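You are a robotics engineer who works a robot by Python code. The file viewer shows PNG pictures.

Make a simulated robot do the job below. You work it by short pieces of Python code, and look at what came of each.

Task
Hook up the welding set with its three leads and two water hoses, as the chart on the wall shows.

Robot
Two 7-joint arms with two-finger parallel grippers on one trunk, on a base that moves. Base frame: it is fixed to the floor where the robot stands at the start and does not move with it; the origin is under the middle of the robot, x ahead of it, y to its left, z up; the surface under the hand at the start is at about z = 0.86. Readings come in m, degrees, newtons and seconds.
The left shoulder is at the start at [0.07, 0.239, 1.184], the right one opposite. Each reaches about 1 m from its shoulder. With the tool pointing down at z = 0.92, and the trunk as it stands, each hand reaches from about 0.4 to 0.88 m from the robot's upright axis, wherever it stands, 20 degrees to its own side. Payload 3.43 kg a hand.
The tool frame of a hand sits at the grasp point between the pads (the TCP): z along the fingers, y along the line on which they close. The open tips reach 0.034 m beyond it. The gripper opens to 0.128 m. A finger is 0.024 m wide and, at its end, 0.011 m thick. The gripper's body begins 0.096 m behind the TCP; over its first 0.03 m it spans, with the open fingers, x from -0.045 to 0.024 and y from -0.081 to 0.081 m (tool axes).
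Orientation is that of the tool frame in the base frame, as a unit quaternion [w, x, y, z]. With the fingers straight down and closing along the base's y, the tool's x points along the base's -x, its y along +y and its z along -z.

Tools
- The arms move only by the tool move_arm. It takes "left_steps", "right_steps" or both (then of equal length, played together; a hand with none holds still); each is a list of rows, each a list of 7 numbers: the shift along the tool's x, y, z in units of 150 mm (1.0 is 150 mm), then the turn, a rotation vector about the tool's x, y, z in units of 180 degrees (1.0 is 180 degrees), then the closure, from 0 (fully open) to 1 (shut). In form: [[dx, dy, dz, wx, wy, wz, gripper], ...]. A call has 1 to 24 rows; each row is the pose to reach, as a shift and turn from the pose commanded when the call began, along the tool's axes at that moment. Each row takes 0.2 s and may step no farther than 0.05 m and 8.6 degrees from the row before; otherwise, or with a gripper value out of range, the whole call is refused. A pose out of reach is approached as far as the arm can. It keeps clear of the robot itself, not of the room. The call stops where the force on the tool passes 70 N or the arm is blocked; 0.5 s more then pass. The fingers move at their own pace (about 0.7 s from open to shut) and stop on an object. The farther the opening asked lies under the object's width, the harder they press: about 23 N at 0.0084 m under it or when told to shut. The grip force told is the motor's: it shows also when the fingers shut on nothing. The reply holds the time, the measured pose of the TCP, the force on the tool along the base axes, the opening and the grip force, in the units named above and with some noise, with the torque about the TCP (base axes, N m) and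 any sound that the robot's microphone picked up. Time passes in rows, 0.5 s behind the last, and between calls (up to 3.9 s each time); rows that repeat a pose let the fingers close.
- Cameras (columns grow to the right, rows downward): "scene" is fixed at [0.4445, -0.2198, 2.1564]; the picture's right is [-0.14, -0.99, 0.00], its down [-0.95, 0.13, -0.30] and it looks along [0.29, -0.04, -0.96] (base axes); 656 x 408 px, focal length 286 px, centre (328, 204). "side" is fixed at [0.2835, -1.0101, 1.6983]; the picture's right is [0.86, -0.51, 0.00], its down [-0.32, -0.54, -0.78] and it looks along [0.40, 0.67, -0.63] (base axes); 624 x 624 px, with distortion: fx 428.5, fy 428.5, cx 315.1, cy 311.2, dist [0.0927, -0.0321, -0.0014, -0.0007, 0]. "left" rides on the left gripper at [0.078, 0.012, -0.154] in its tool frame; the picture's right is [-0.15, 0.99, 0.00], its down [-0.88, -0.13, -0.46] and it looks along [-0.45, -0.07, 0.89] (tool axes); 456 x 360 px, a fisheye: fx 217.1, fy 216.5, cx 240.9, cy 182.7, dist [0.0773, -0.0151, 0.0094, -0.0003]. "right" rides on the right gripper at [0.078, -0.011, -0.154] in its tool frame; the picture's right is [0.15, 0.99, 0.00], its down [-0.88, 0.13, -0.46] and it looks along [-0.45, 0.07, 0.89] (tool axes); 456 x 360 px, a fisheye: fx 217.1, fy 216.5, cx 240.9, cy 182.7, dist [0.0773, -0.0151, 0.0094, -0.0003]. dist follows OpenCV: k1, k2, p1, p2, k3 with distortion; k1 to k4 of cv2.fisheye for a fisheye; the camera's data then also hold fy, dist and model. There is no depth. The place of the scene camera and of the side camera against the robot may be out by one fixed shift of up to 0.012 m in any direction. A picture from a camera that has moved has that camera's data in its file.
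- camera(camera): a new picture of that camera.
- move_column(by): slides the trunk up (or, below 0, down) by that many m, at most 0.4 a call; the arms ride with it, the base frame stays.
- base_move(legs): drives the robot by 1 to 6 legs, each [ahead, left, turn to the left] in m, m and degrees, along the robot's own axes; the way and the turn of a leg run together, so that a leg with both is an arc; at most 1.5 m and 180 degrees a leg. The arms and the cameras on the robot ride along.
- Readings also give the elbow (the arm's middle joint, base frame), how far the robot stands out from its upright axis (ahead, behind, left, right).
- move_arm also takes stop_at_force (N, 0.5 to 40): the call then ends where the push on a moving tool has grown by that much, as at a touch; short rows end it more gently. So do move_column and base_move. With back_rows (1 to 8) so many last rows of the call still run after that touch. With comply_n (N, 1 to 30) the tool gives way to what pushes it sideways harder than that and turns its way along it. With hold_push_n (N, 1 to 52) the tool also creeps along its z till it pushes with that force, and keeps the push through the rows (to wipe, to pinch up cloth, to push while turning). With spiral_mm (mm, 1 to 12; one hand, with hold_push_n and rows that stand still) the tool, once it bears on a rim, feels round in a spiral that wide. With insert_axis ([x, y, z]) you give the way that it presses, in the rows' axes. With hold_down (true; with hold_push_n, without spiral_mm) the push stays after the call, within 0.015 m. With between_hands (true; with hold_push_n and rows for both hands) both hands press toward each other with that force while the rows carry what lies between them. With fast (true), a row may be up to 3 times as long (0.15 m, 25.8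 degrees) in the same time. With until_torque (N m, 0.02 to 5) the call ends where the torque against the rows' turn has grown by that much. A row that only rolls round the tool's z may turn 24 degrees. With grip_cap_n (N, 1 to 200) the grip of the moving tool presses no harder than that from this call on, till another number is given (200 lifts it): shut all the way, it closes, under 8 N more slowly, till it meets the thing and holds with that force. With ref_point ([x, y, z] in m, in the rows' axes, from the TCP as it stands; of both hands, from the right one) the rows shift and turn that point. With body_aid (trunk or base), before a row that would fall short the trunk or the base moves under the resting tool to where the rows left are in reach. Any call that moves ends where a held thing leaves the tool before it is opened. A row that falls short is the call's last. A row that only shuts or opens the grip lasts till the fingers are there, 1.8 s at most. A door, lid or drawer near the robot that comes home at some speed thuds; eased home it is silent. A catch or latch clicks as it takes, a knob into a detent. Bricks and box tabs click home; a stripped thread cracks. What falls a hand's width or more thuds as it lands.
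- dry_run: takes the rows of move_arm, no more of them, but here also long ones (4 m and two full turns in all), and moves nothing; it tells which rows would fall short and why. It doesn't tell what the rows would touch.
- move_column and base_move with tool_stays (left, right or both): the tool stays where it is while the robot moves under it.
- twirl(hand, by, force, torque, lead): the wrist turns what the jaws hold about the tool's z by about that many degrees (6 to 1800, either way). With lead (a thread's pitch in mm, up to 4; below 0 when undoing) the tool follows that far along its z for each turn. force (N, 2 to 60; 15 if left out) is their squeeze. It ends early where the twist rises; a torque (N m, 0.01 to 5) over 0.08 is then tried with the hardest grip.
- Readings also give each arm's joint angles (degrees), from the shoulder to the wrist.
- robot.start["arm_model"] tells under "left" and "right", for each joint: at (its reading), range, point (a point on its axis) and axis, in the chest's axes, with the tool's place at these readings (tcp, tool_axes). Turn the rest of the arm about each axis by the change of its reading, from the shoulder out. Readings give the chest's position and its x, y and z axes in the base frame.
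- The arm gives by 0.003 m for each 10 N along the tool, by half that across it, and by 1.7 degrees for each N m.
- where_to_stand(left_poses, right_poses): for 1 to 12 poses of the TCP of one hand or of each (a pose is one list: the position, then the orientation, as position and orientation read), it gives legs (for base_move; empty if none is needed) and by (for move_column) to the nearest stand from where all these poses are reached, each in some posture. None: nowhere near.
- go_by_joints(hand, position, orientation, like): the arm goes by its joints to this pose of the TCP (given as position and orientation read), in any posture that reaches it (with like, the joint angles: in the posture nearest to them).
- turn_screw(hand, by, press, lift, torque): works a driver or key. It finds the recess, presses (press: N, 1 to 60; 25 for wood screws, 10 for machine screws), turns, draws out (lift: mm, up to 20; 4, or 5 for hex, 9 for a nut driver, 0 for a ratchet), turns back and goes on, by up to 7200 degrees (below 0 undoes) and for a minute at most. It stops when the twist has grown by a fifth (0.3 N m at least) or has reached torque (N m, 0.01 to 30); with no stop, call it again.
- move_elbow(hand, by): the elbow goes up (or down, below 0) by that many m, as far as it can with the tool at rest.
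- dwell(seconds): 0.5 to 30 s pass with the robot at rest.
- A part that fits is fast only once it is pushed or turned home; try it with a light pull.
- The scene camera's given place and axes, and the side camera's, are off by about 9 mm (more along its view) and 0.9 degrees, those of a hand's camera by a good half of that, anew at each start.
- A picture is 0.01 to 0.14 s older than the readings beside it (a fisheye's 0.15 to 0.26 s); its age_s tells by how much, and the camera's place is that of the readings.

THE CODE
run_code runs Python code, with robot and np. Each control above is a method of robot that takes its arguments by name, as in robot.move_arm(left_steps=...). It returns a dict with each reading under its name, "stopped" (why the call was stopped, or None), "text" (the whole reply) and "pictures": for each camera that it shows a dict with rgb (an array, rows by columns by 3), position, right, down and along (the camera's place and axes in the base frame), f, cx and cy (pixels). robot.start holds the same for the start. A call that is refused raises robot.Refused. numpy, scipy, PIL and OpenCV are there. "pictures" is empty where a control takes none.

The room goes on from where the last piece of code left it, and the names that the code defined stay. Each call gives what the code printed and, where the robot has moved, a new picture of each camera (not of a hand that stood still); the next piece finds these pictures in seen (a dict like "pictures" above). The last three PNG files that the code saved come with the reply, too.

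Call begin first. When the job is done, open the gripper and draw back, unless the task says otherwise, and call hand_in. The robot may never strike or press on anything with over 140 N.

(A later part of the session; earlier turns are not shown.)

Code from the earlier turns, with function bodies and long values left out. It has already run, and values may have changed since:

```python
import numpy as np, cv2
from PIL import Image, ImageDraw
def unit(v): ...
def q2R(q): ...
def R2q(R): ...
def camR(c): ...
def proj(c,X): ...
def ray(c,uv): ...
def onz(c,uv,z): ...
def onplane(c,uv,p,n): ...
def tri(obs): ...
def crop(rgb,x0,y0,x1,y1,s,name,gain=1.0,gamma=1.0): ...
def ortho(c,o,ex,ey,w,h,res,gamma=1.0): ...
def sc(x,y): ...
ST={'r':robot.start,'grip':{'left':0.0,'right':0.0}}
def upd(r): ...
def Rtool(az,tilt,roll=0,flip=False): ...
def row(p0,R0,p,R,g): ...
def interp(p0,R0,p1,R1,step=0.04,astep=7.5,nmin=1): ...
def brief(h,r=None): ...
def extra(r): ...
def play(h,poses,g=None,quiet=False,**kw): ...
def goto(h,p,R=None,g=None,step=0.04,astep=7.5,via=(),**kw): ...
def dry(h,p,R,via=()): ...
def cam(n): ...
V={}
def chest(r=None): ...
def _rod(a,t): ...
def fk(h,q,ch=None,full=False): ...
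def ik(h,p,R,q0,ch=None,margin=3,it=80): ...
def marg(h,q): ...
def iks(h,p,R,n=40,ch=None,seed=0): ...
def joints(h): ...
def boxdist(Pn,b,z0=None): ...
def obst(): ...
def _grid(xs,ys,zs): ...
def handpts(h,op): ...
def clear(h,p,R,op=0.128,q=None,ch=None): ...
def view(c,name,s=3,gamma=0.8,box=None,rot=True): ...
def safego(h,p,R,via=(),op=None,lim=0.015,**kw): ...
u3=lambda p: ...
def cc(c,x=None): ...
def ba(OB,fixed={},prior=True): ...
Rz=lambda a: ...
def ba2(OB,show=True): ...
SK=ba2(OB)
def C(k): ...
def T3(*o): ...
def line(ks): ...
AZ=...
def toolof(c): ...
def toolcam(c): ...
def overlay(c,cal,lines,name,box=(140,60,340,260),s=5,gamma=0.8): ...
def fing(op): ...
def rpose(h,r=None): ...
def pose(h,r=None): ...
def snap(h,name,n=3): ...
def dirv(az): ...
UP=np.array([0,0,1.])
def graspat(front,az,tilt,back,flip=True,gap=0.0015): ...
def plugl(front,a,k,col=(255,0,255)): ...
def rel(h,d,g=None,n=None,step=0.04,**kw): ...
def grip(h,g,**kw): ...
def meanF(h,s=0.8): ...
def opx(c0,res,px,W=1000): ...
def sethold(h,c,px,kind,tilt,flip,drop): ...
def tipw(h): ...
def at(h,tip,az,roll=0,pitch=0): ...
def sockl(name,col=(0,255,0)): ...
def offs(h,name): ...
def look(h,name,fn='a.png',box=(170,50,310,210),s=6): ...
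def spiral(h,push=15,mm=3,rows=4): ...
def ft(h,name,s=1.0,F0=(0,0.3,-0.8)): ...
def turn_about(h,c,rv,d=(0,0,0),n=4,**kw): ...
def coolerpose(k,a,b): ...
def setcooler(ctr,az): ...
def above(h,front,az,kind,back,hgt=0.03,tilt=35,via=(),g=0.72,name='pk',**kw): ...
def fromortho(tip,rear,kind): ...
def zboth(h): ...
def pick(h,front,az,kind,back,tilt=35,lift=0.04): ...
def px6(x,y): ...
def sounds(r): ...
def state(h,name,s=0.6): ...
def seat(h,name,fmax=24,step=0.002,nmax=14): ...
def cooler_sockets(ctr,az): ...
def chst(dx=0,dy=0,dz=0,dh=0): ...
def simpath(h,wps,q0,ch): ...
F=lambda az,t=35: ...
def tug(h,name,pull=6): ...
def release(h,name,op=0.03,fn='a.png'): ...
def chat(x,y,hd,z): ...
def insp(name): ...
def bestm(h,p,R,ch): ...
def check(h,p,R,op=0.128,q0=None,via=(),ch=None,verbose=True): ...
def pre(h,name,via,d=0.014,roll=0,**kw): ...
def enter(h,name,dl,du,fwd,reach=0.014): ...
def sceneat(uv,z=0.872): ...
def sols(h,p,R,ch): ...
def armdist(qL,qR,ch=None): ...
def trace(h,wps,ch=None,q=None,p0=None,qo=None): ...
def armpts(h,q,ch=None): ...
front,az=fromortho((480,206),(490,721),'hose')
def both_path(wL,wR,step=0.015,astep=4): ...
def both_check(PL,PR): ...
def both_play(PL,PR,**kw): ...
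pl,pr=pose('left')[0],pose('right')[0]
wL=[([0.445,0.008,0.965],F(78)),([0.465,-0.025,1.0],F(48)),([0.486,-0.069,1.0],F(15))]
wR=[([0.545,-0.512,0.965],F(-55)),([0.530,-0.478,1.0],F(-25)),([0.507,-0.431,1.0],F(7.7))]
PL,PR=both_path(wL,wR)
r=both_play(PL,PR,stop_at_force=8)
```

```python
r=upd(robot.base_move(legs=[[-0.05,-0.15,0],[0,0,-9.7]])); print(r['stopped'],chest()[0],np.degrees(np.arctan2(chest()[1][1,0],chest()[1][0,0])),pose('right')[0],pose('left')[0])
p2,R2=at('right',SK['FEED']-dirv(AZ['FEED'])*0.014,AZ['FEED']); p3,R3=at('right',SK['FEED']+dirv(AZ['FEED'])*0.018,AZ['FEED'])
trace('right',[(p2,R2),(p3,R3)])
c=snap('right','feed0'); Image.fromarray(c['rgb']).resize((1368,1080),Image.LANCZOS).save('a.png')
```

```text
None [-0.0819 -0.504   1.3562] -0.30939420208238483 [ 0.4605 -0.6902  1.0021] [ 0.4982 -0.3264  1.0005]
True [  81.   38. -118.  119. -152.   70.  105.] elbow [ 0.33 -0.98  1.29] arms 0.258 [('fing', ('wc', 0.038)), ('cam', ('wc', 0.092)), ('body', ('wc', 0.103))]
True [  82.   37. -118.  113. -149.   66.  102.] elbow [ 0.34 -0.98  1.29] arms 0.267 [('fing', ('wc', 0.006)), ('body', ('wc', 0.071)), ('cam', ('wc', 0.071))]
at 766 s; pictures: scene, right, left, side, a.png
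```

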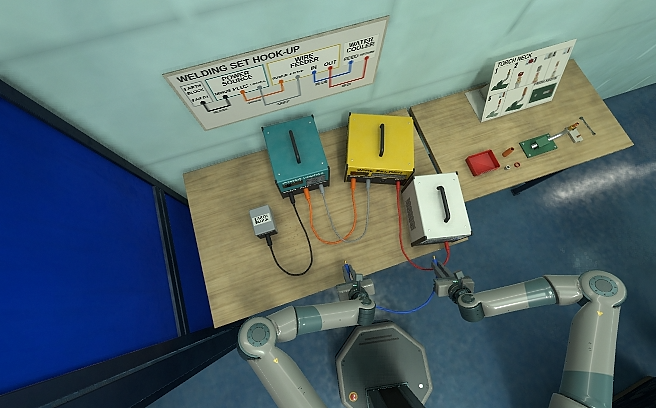

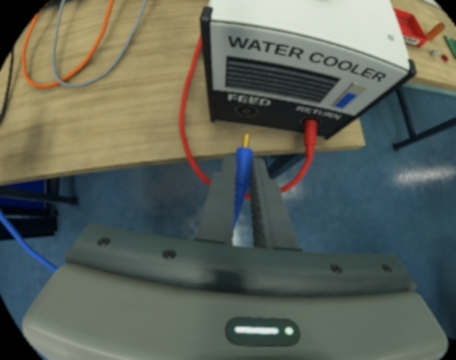

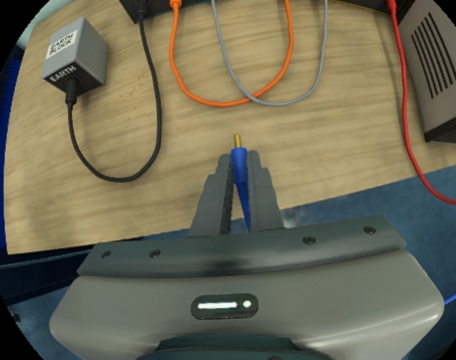

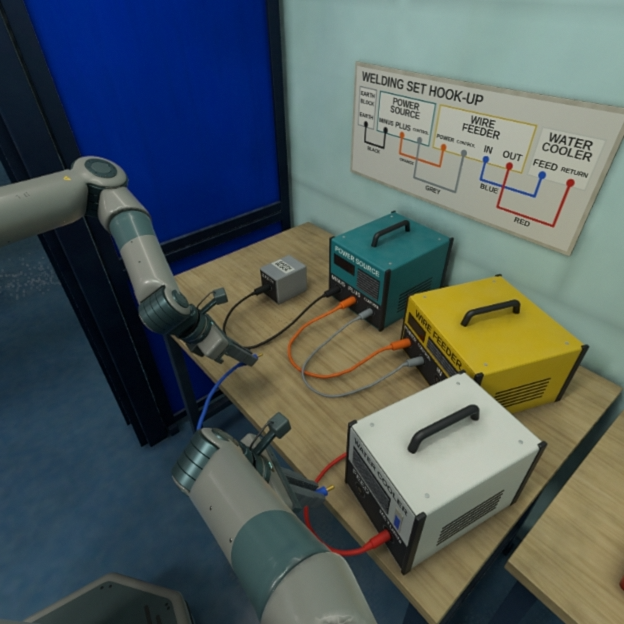

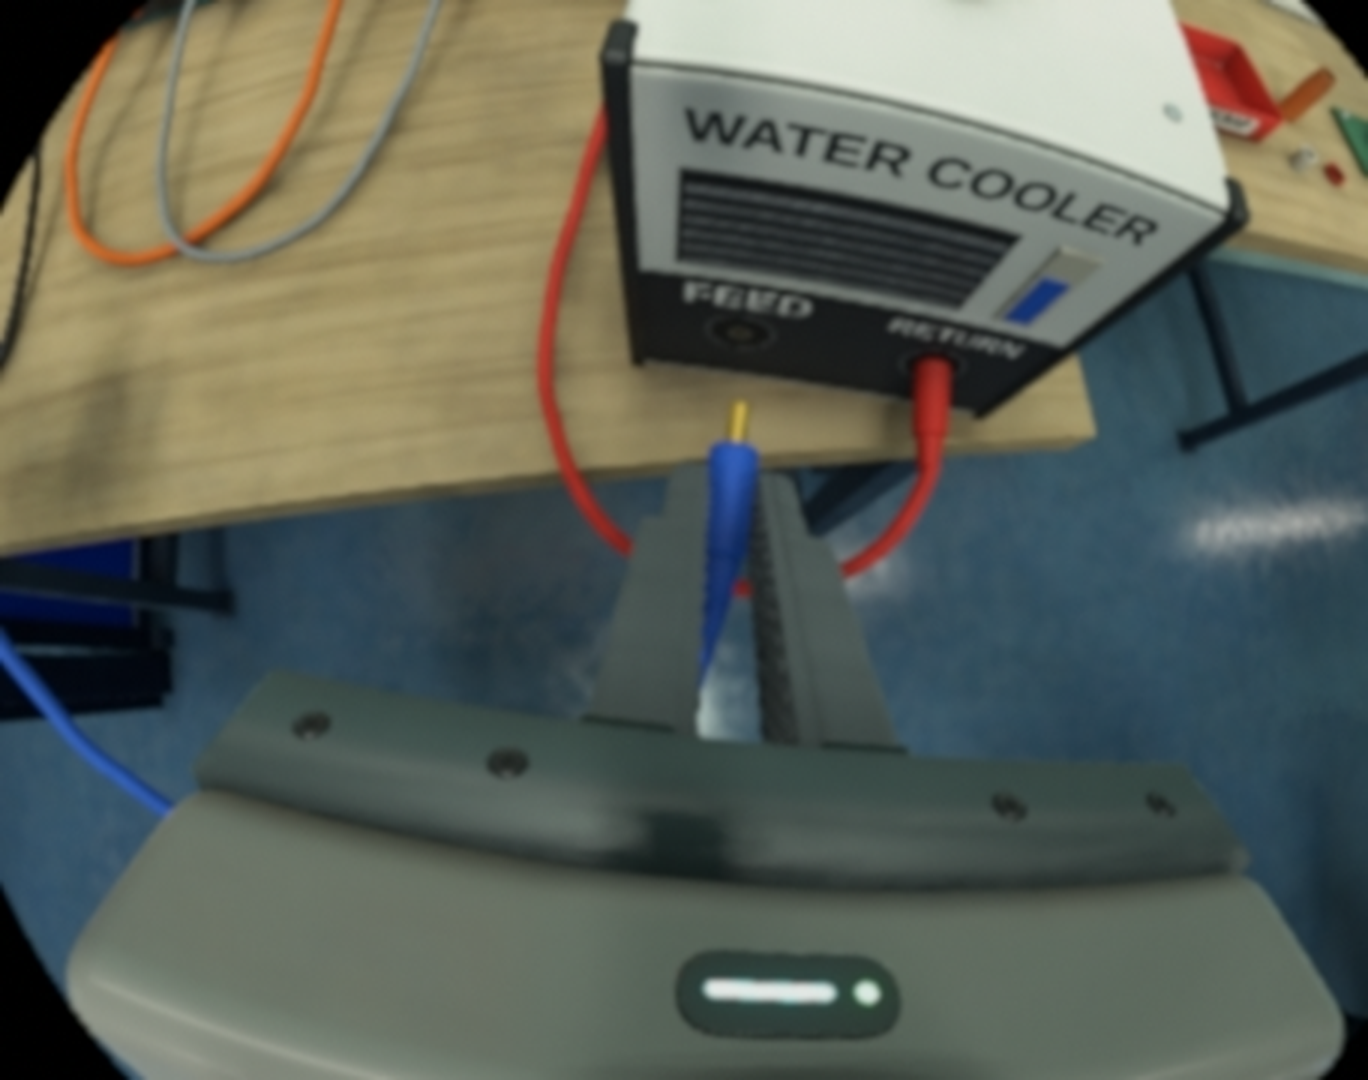

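```python
trace('left',[([0.56,-0.38,0.99],F(5))])
safego('left',[0.56,-0.38,0.99],F(5),step=0.015,stop_at_force=6)
n,l=pre('right','FEED',[])
```

```text
True [  85.   29. -112.  112. -141.   74.  103.] elbow [ 0.37 -0.08  1.31] arms 0.224 [('fing', ('table', 0.092)), ('body', ('table', 0.182)), ('wrist', ('table', 0.228))]
ok [  85.   29. -112.  112. -141.   74.  103.] {'fing': ('table', 0.092), 'body': ('table', 0.182), 'cam': ('wc', 0.242), 'wrist': ('table', 0.228), 'fore': ('wc', 0.26), 'upper': ('screen', 0.334)}
left t 770.0 p [0.56, -0.3807, 0.9907] F [0.2, 0.2, -0.5] T [0.03, 0.02, 0.01] open 0.0136 gf 22.8 J [84.3, 29.4, -111.2, 112.1, -140.9, 74.7, 103.1]  
    left joints allow a turn about the tool's z of: [300.0, -110.0]
ok [  81.   38. -119.  119. -152.   69.  105.] {'fing': ('wc', 0.038), 'body': ('wc', 0.103), 'cam': ('wc', 0.092), 'wrist': ('wc', 0.124), 'fore': ('wc', 0.16), 'upper': ('wc', 0.298)}
right t 774.1 p [0.5094, -0.6902, 0.9399] F [0.6, -0.7, -0.2] T [0.0, -0.05, 0.0] open 0.0138 gf 23.7 J [81.5, 37.7, -118.2, 119.5, -152.0, 70.4, 105.6]  
    right joints allow a turn about the tool's z of: [110.0, -300.0]
mean F [-0.23, -0.15, 0.01]
FEED tip in/left/up mm [-14.6  -0.1  -0.8] yaw/pitch -0.2 0.1
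at 775 s; pictures: scene, right, left, side, a.png
```

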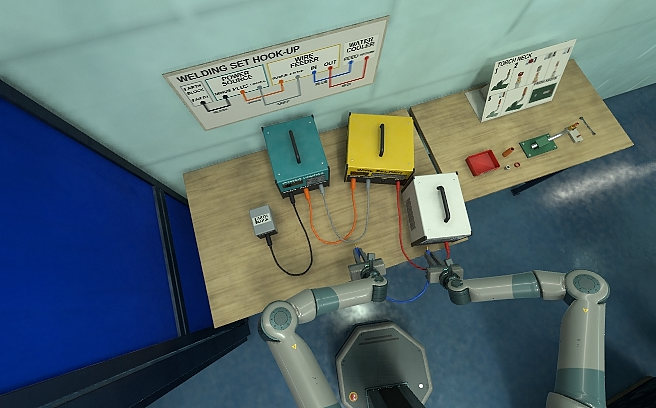

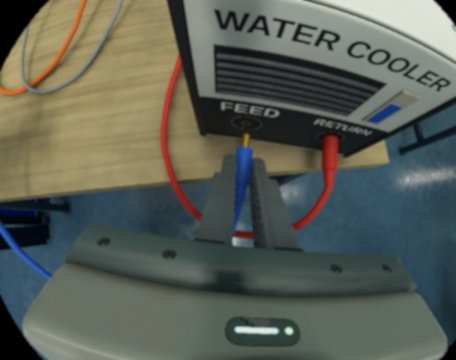

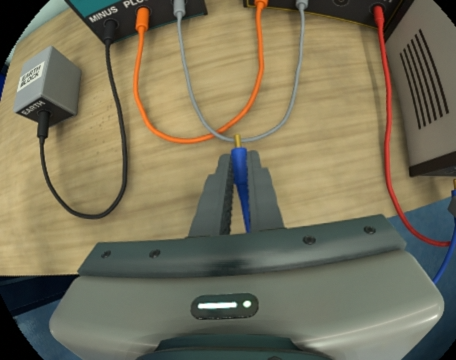

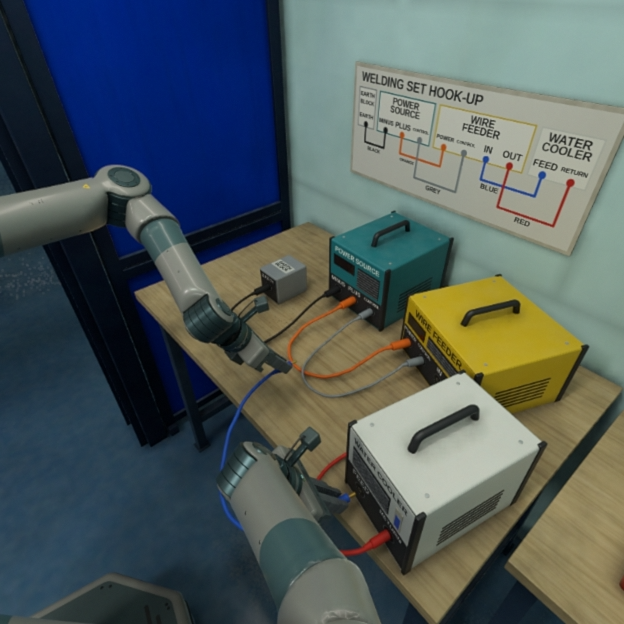

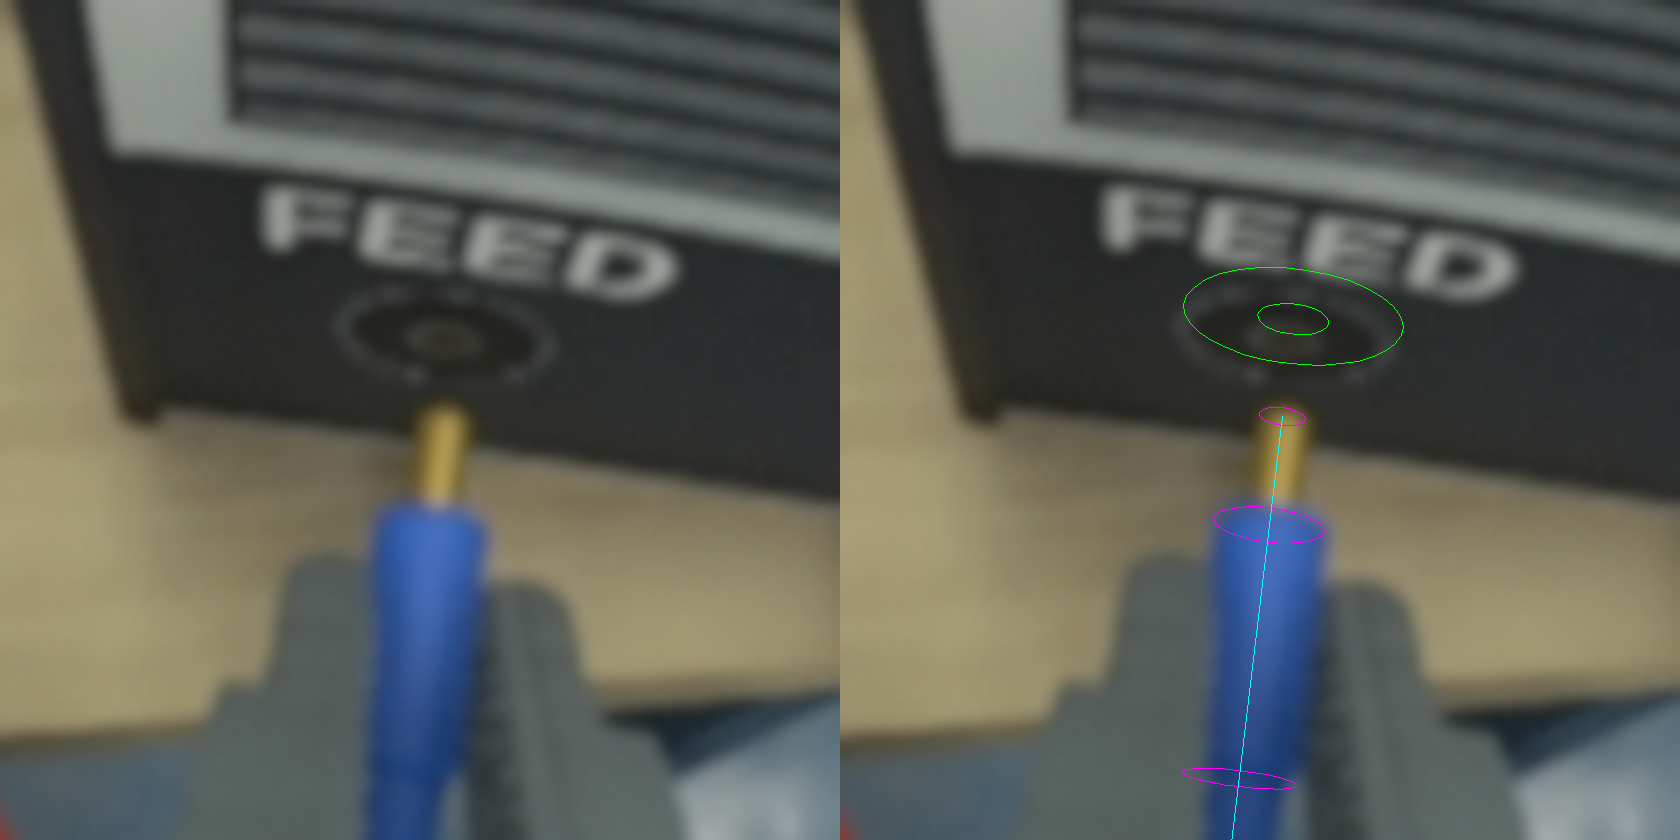

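```python
WC0=dict(scene=cam('scene'),side=cam('side'))
enter('right','FEED',0.001,0.0003,0.007,0.014)
```

```text
mean F [-0.09, 0.17, -0.24]
FEED tip in/left/up mm [-5.8 -1.1  0.8] yaw/pitch -0.1 0.2
right t 780.5 p [0.5262, -0.6889, 0.9416] F [-0.8, 0.3, -0.7] T [0.0, 0.0, 0.05] open 0.0138 gf 23.6 J [81.9, 37.3, -117.2, 116.7, -150.1, 68.4, 103.4] STOP stopped in row 14 (right hand): the force on the tool changed by as much as was asked; the commanded pose now lies on the row's line, as far along as the tool got
    right joints allow a turn about the tool's z of: [120.0, -300.0] | stopped in row 14 (right hand): the force on the tool changed by as much as was asked; the commanded pose now lies on the row's line, as far along as the tool got
  >> ["stopped in row 14 (right hand): the force on the tool changed by as much as was asked; the commanded pose now lies on the row's line, as far along as the tool got"]
mean F [-0.75, 0.27, -0.4]
FEED tip in/left/up mm [3.  0.9 0.6] yaw/pitch 0.1 -0.1
at 781 s; pictures: scene, right, side, b.png, a.png
```

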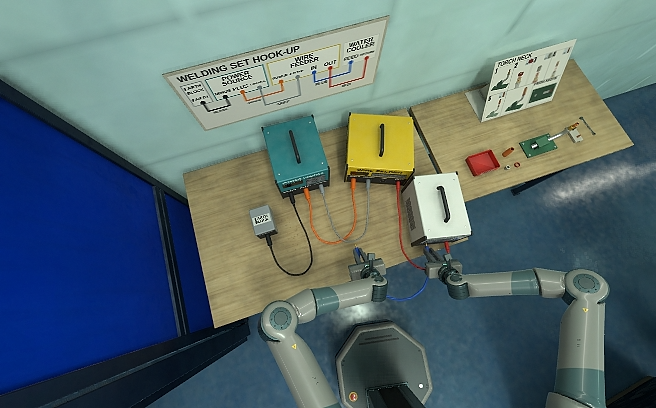

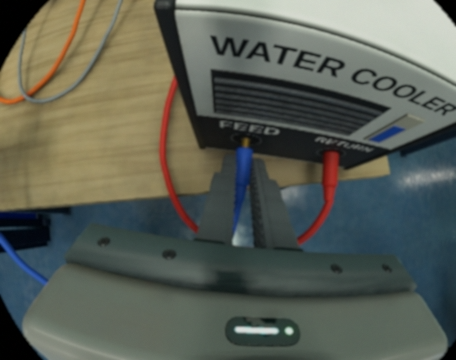

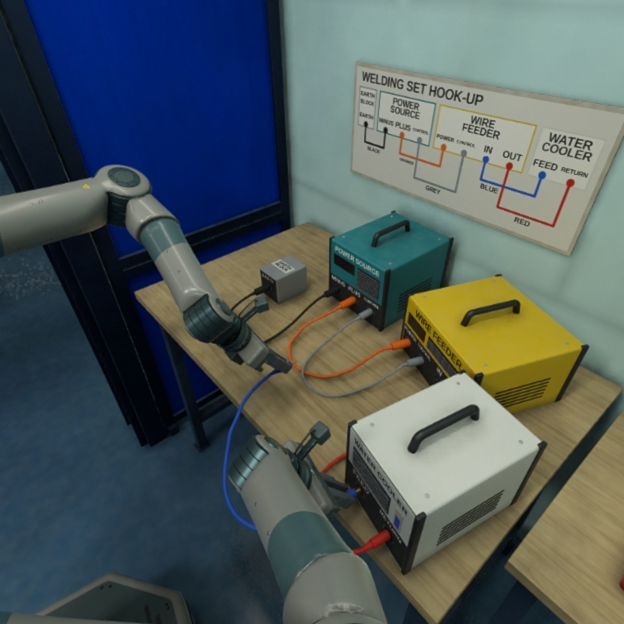

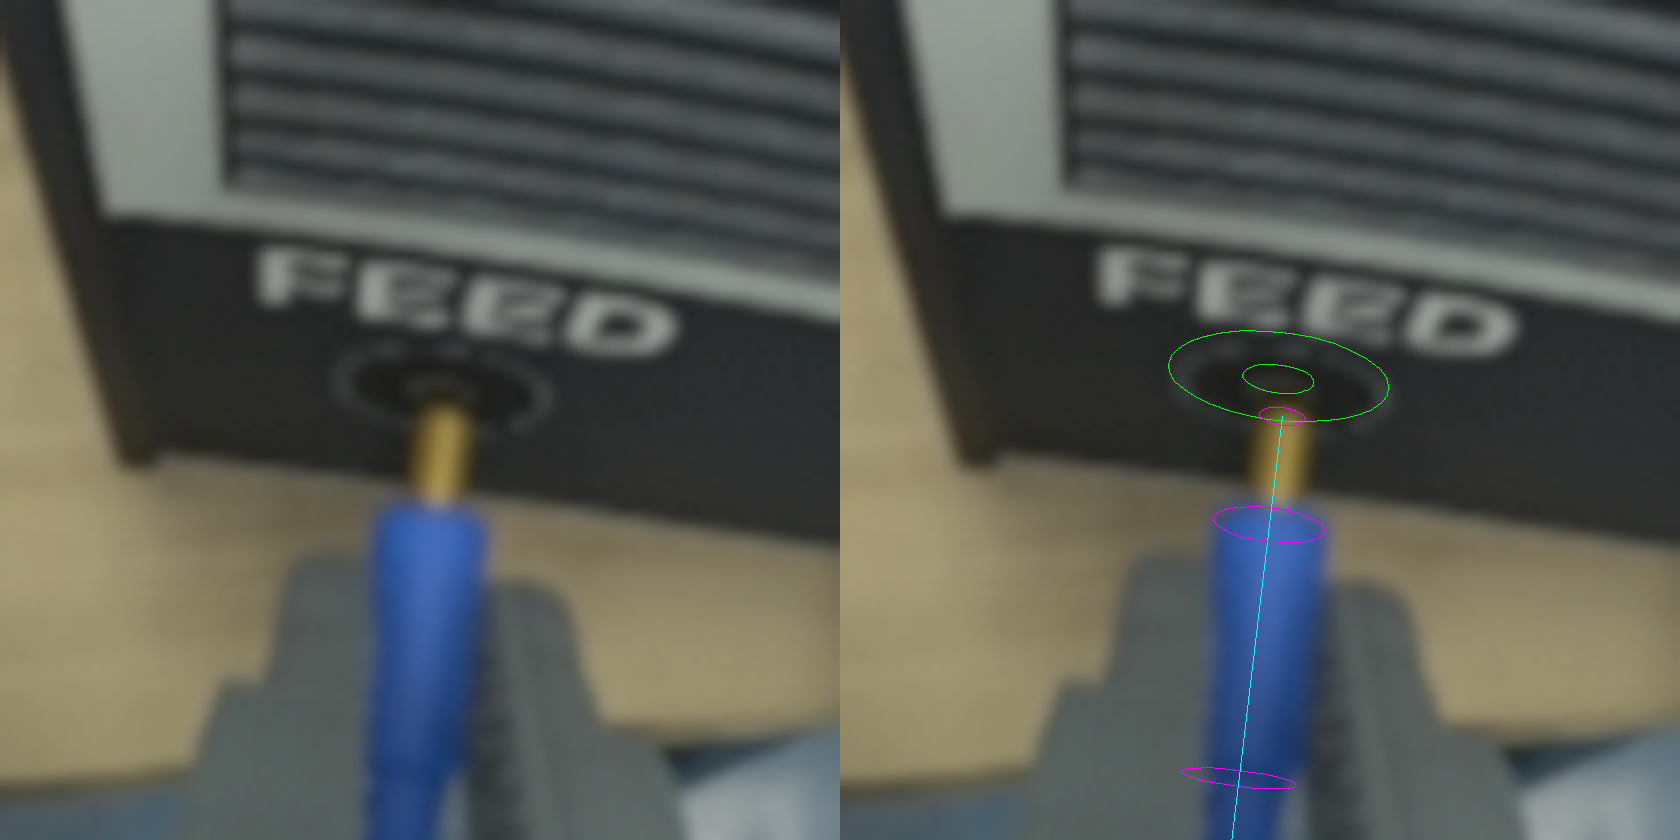

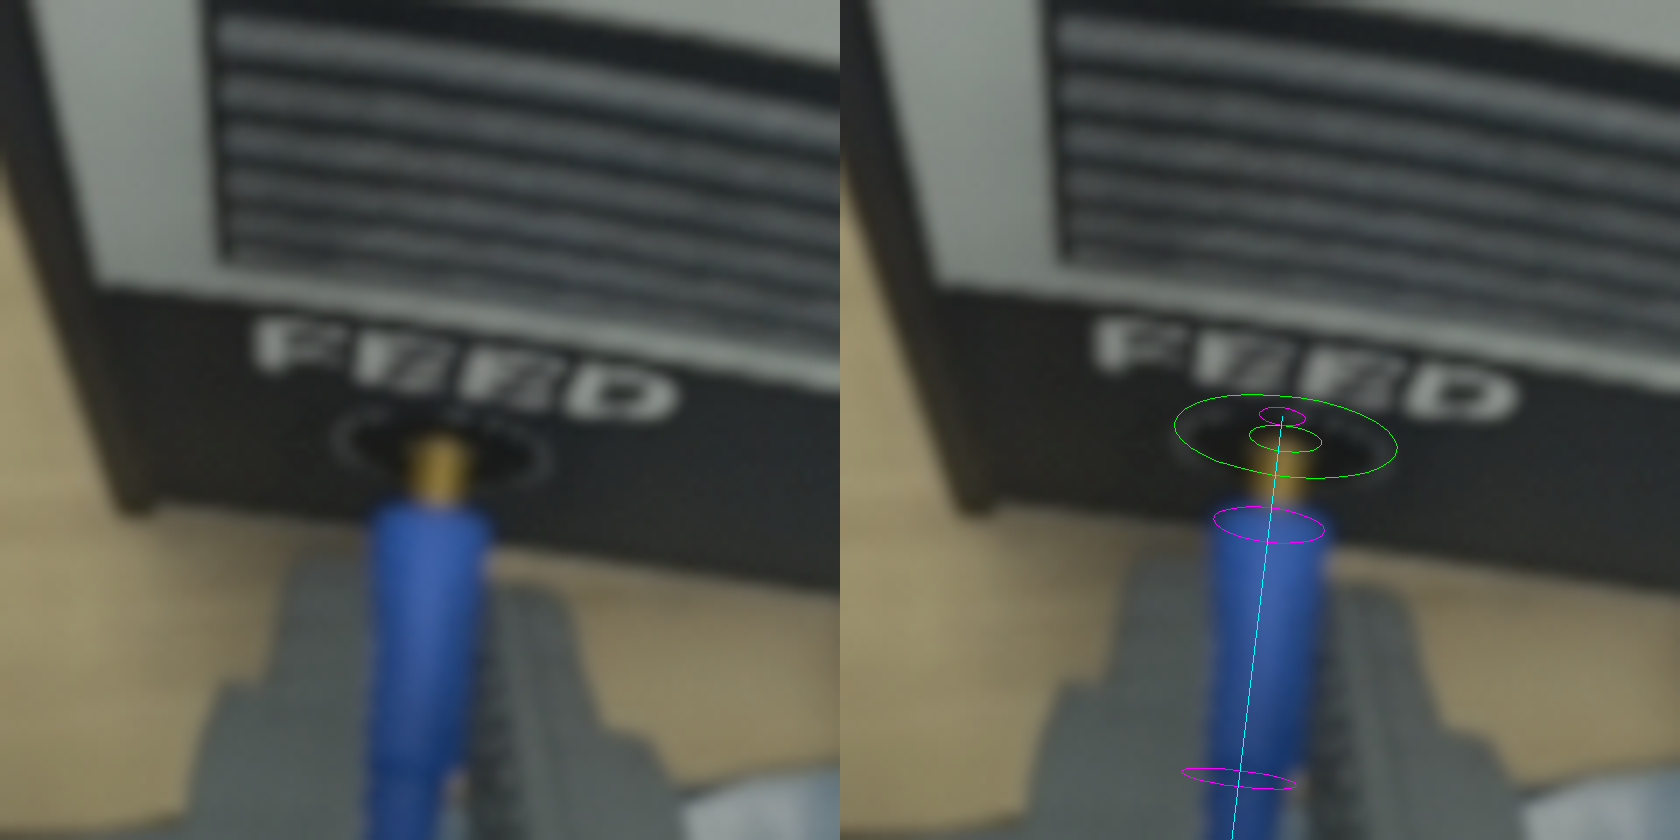

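```python
seat('right','FEED',fmax=19,nmax=13); look('right','FEED',box=(183,75,303,195),s=7)
sd=cam('side'); bx=(335,365,555,585); a=Image.fromarray(WC0['side']['rgb']).crop(bx).resize((770,770),Image.LANCZOS); b=Image.fromarray(sd['rgb']).crop(bx).resize((770,770),Image.LANCZOS)
im=Image.new('RGB',(1540,770)); im.paste(a,(0,0)); im.paste(b,(770,0)); im.save('b.png')
```

```text
F [ 0.5  0.7 -0.3] M [-0.03 -0.02 -0.02] tip [3.8 1.6 1.4] yaw/pitch [ 0.1 -0.1] op 0.0138
F [-3.6  0.5  0.9] M [ 0.04 -0.02  0.01] tip [4.  1.4 2. ] yaw/pitch [ 0.  -0.3] op 0.0138
F [-3.3 -0.6  0.7] M [-0.01 -0.05 -0.02] tip [6.6 1.5 1.7] yaw/pitch [-0.2 -0.2] op 0.0138
F [-5.9  0.5  1.2] M [-0.03 -0.02 -0.03] tip [9.3 2.1 1.5] yaw/pitch [ 0.  -0.4] op 0.0138
F [-7.9  0.7  1.6] M [-0.02 -0.03 -0.03] tip [8.2 1.4 1.9] yaw/pitch [ 0.  -0.5] op 0.0138
F [-9.5  1.2  1.6] M [-0.03 -0.03 -0.04] tip [8.6 2.1 1. ] yaw/pitch [ 0.1 -0.7] op 0.0138
F [-11.3   0.5   2.2] M [-0.02 -0.08 -0.02] tip [9.  1.  1.2] yaw/pitch [-0.  -0.8] op 0.0138
F [-14.3   0.3   2.9] M [ 0.01 -0.02 -0.02] tip [9.2 1.8 1.5] yaw/pitch [ 0. -1.] op 0.0138
  >> ['heard: snap']
F [-12.5  -1.1   1.9] M [-0.   -0.07  0.  ] tip [13.8  1.1  1.2] yaw/pitch [-0.  -0.9] op 0.0138
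F [-13.4   0.5  -0.8] M [ 0.01 -0.09 -0.03] tip [14.8  1.7  1.2] yaw/pitch [ 0.2 -1. ] op 0.0138
F [-17.5  -0.8  -0.3] M [ 0.02 -0.14  0.  ] tip [14.3  1.3  1. ] yaw/pitch [-0.  -1.3] op 0.0138
F [-19.9  -1.4   2.2] M [ 0.   -0.04  0.  ] tip [14.3  1.4  0.9] yaw/pitch [-0.  -1.4] op 0.0138
mean F [-20.85, -0.61, 2.63]
FEED tip in/left/up mm [13.6  1.8  0.6] yaw/pitch 0.1 -1.4
at 796 s; pictures: scene, right, side, a.png, b.png
```

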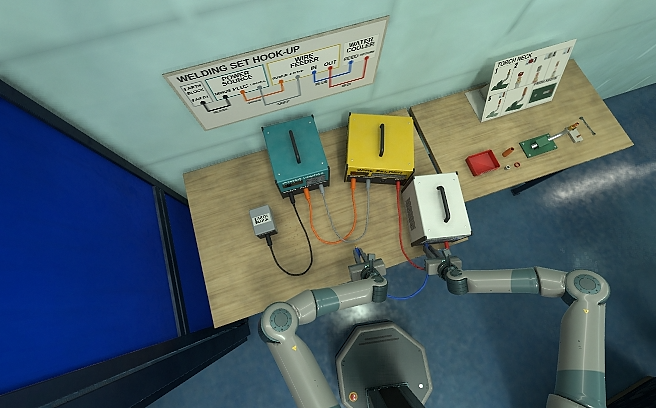

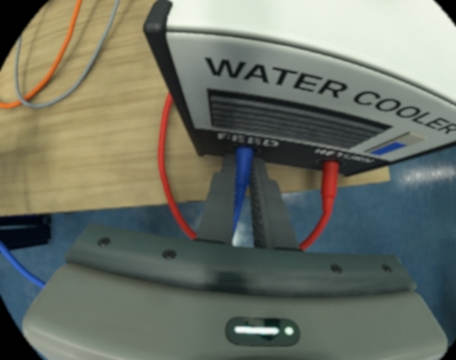

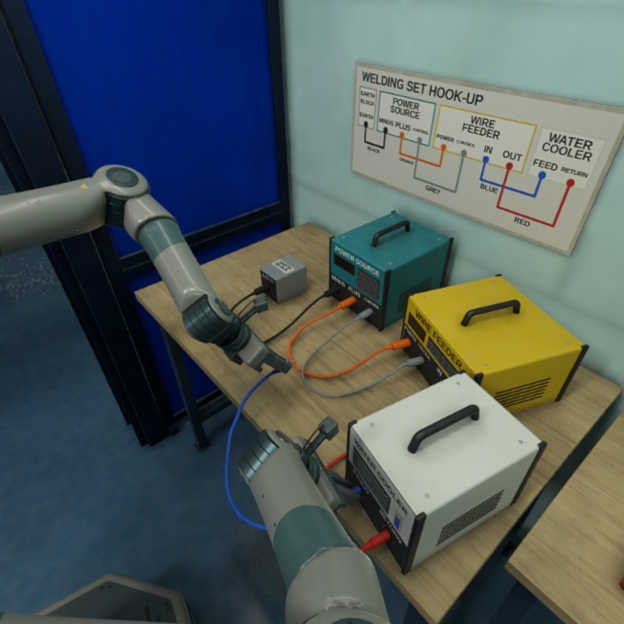

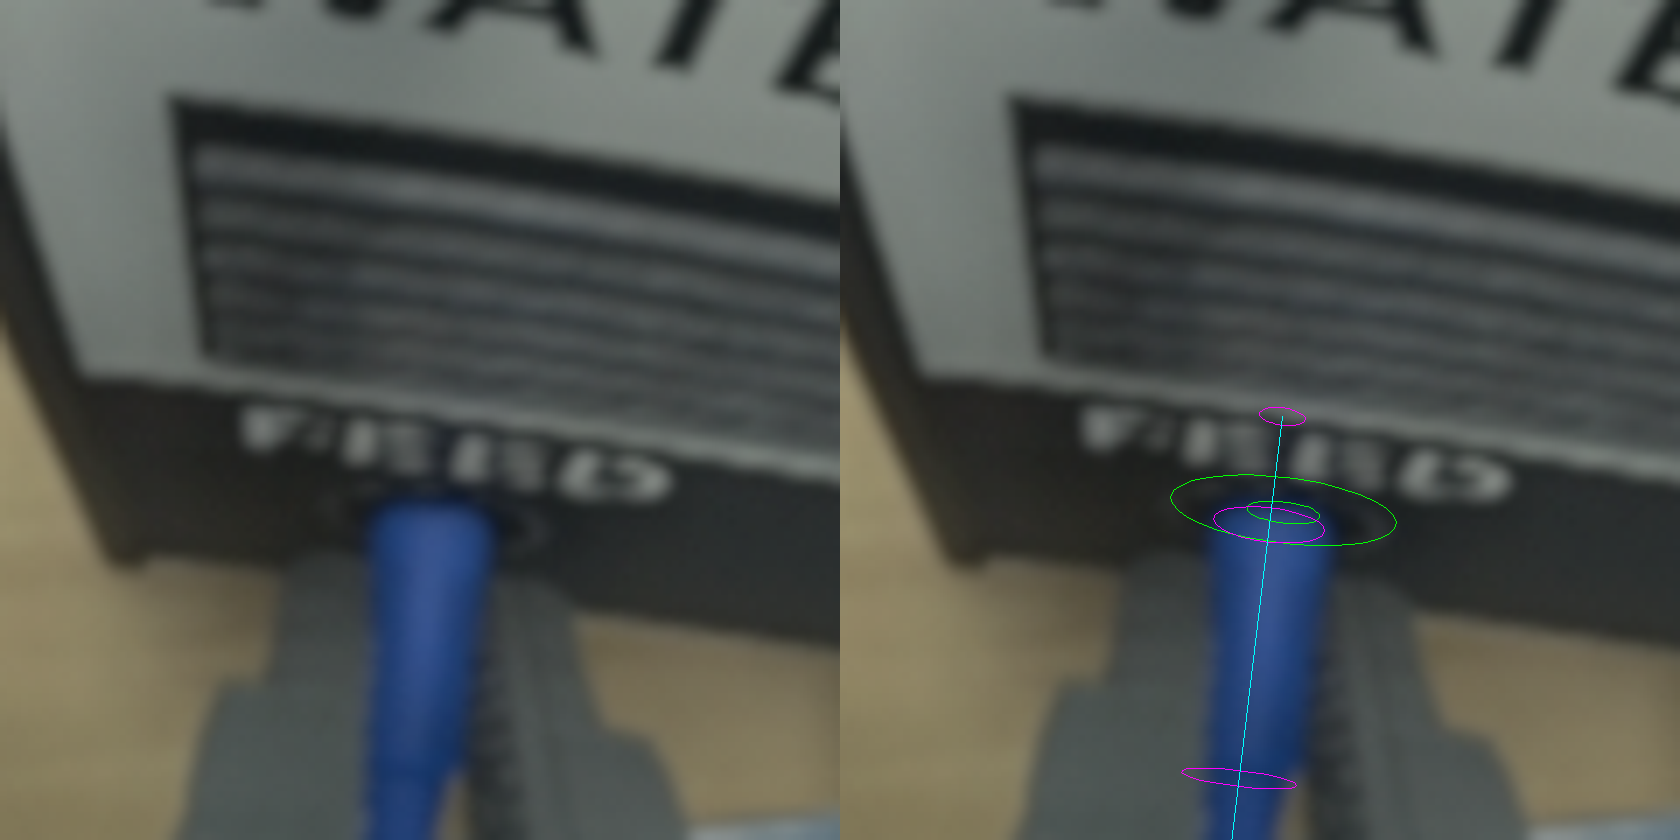

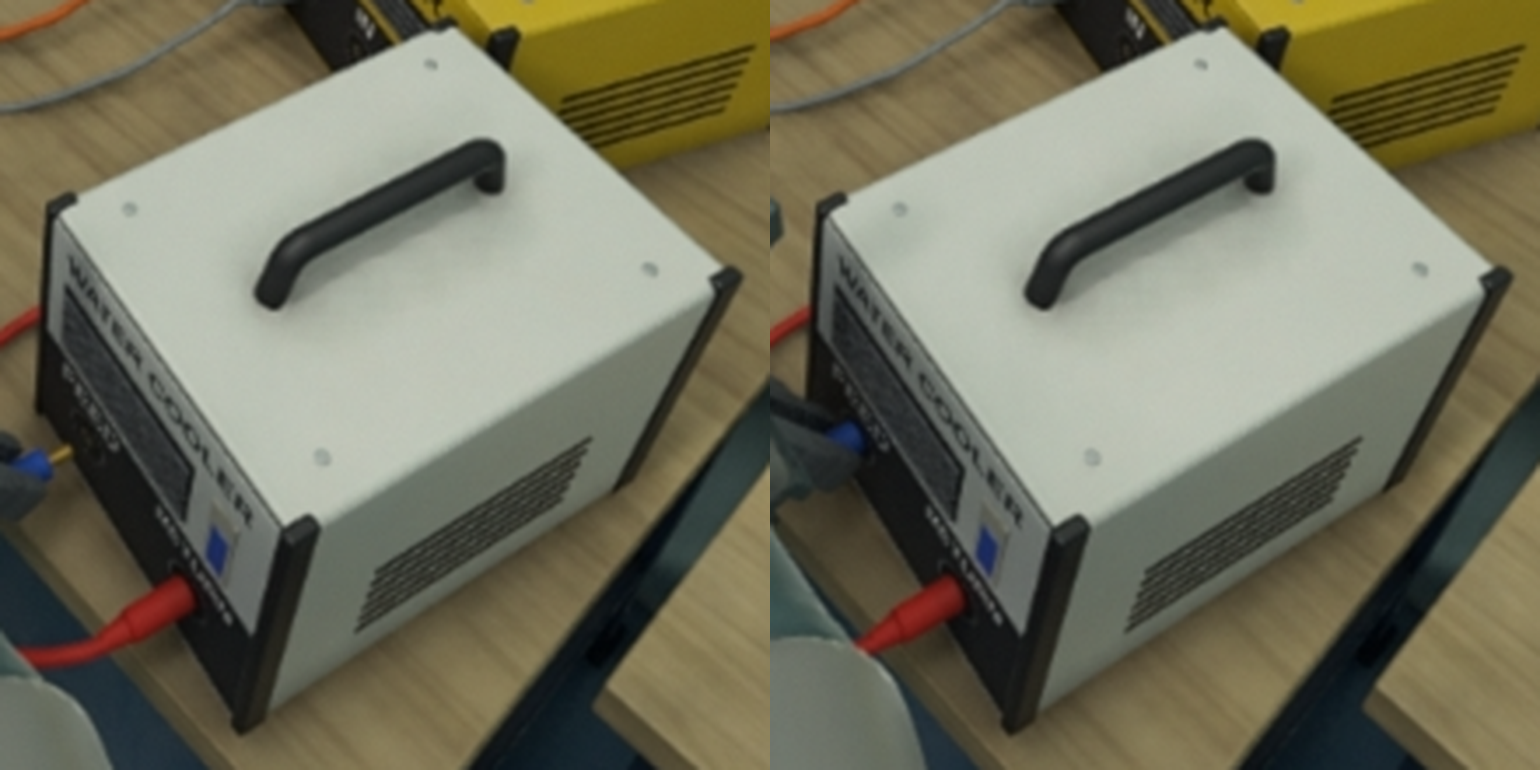

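```python
tug('right','FEED'); release('right','FEED',op=0.03)
```

```text
F [-20.4  -1.    2.3] M [ 0.02 -0.09  0.01] tip [14.3  2.   1.3] yaw/pitch [ 0.1 -1.4] op 0.0138
F [-2.5  0.1 -4.5] M [ 0.   -0.01 -0.  ] tip [14.3  1.6  0.7] yaw/pitch [-0.  -0.7] op 0.0138
F [ 3.4  2.  -4.5] M [-0.06  0.04 -0.03] tip [14.7  1.3  1. ] yaw/pitch [ 0.1 -0.2] op 0.0138
F [ 4.6  0.9 -4.5] M [ 0.05 -0.05  0.03] tip [14.8  1.   0.7] yaw/pitch [ 0.1 -0.1] op 0.0138
F [-8.8 -1.2  0.8] M [-0.03 -0.06 -0.03] tip [14.4  1.1  0.9] yaw/pitch [-0.2 -0.7] op 0.0138
F [-1.7 -1.3 -0.1] M [-0.03  0.03 -0.03] tip [14.   1.4  0.9] yaw/pitch [-0.2 -0.4] op 0.0138
right t 806.0 p [0.5009, -0.689, 0.9912] F [-0.3, 0.2, 0.0] T [0.01, -0.03, -0.01] open 0.0295 gf 0.1 J [85.9, 39.4, -115.7, 125.1, -146.8, 74.2, 104.1]  
    right joints allow a turn about the tool's z of: [120.0, -300.0]
at 807 s; pictures: scene, right, side, a.png
```

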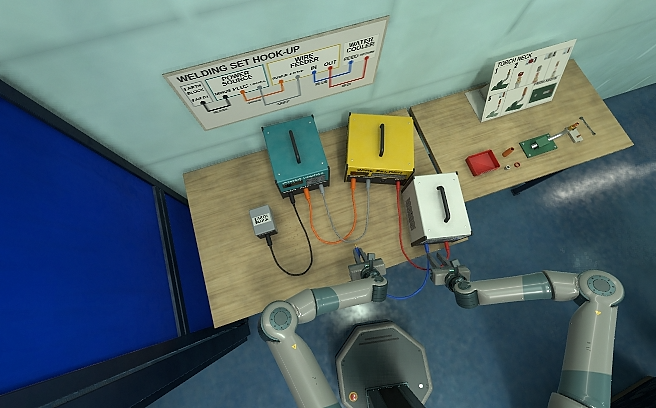

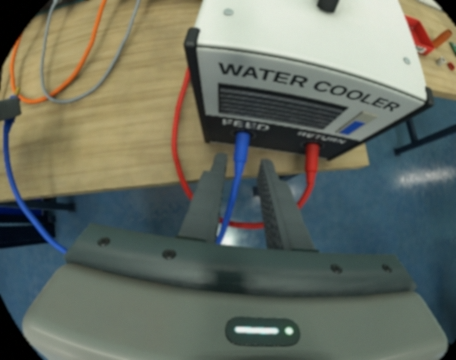

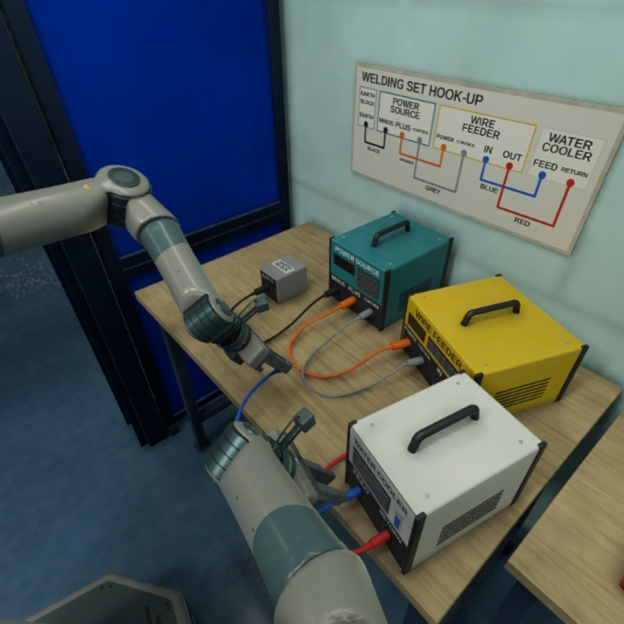

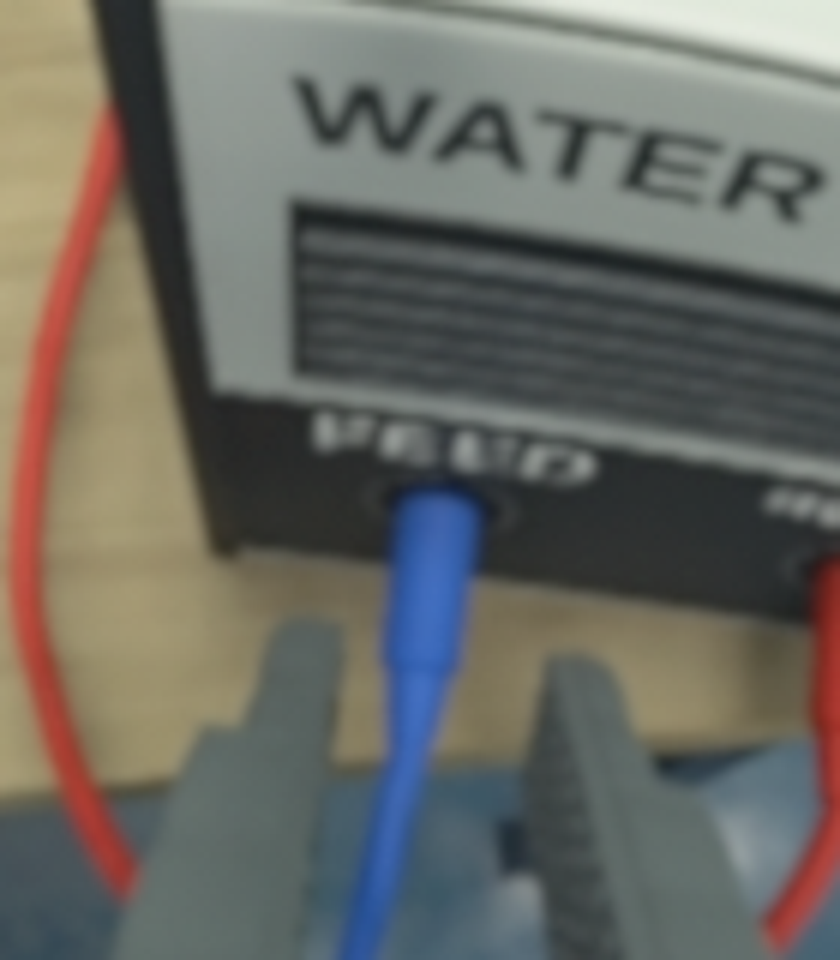

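```python
wp=[([0.47,-0.70,1.10],F(-2)),([0.56,-0.84,1.28],F(0,60))]
qR=trace('right',wp)
safego('right',*wp[1],via=wp[:1],step=0.03)
n=dirv(AZ['IN'])
for dx,dy in((0.10,0),(0.14,0),(0.14,-0.04),(0.18,-0.04)):
    ch=chst(dx,dy); p,R=pose('left'); print('==',dx,dy)
    for roll in (0,):
        trace('left',[at('left',SK['IN']-n*0.04+UP*0.01,AZ['IN'],roll),at('left',SK['IN']+n*0.017,AZ['IN'],roll)],ch=ch,p0=(p+[dx,dy,0],R))
print([ (k,v) for k,v in ST['r'].items() if 'stand' in k or 'out' in k or 'reach' in k]); print(ST['r']['text'][-900:])
```

```text
True [  98.   44. -112.  136. -134.   79.  101.] elbow [ 0.31 -1.02  1.39] arms 0.215 [('fing', ('wc', 0.05)), ('body', ('wc', 0.125)), ('cam', ('wc', 0.153))]
True [ 112.   66. -108.  131. -141.   64.   79.] elbow [ 0.17 -1.12  1.42] arms 0.267 [('fing', ('wc', 0.076)), ('body', ('wc', 0.203)), ('wrist', ('wc', 0.241))]
ok [ 112.   66. -108.  131. -141.   64.   79.] {'fing': ('wc', 0.05), 'body': ('wc', 0.125), 'cam': ('wc', 0.153), 'wrist': ('wc', 0.161), 'fore': ('wc', 0.203), 'upper': ('wc', 0.332)}
right t 810.7 p [0.5621, -0.8372, 1.2811] F [0.5, -0.3, 0.8] T [-0.01, -0.01, -0.02] open 0.0295 gf 0.0 J [111.9, 66.0, -108.3, 131.2, -141.0, 64.6, 79.8]  
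    right joints allow a turn about the tool's z of: [100.0, -270.0]
== 0.1 0
True [  81.    6. -111.   67. -126.   48.   71.] elbow [ 0.51 -0.25  1.28] arms 0.355 [('body', ('wc', 0.034)), ('fing', ('table', 0.052)), ('wrist', ('wc', 0.078))]
True [  78.   -2. -110.   46. -116.   43.   54.] elbow [ 0.5  -0.31  1.26] arms 0.354 [('fing', ('wf', -0.002)), ('body', ('wc', 0.023)), ('wrist', ('wc', 0.065))]
== 0.14 0
True [  82.    9. -112.   77. -132.   53.   79.] elbow [ 0.55 -0.23  1.28] arms 0.346 [('body', ('wc', 0.034)), ('fing', ('table', 0.052)), ('wrist', ('wc', 0.078))]
True [  80.    3. -111.   60. -124.   46.   67.] elbow [ 0.54 -0.28  1.27] arms 0.349 [('fing', ('wf', -0.002)), ('body', ('wc', 0.023)), ('wrist', ('wc', 0.065))]
== 0.14 -0.04
True [  82.   13. -113.   81. -133.   51.   79.] elbow [ 0.54 -0.24  1.29] arms 0.379 [('body', ('wc', 0.034)), ('fing', ('table', 0.052)), ('wrist', ('wc', 0.078))]
True [  81.    8. -112.   65. -125.   45.   68.] elbow [ 0.55 -0.28  1.28] arms 0.381 [('fing', ('wf', -0.002)), ('body', ('wc', 0.023)), ('wrist', ('wc', 0.065))]
== 0.18 -0.04
True [  82.   15. -113.   90. -137.   56.   86.] elbow [ 0.58 -0.22  1.29] arms 0.373 [('body', ('wc', 0.034)), ('fing', ('table', 0.052)), ('wrist', ('wc', 0.078))]
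True [  81.   11. -113.   76. -131.   49.   77.] elbow [ 0.58 -0.26  1.28] arms 0.374 [('fing', ('wf', -0.002)), ('body', ('wc', 0.023)), ('wrist', ('wc', 0.065))]
[("right joints allow a turn about the tool's z of", [100.0, -270.0]), ('stands out', [0.686, 0.299, 0.498, 0.695])]
.015, 0.953, 0.043, 0.3]
left_contact_force: [-0.2, 1.0, -1.4]
left_wrist_torque: [0.03, -0.06, -0.01]
left_opening: 0.0136
left_finger_force: 22.3
left_joint angles: [85.5, 29.2, -112.3, 112.3, -140.3, 74.2, 103.8]
left_elbow: [0.3707, -0.0835, 1.3145]
right_position: [0.5621, -0.8372, 1.2811]
right_orientation: [-0.001, 0.867, 0.002, 0.499]
right_contact_force: [0.5, -0.3, 0.8]
right_wrist_torque: [-0.01, -0.01, -0.02]
right_opening: 0.0295
right_finger_force: 0.0
right_joint angles: [111.9, 66.0, -108.3, 131.2, -141.0, 64.6, 79.8]
right_elbow: [0.17, -1.1235, 1.4231]
right joints allow a turn about the tool's z of: [100.0, -270.0]
trunk travel left (down, up): [-0.836, 0.104]
robot x, y, heading: [-0.0878, -0.5029, -0.4]
stands out: [0.686, 0.299, 0.498, 0.695]
chest position: [-0.0825, -0.5044, 1.3574]
chest axes: [[1.0, -0.005, -0.0039], [0.005, 1.0, 0.0008], [0.0039, -0.0009, 1.0]]
at 811 s; pictures: scene, right, side
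```

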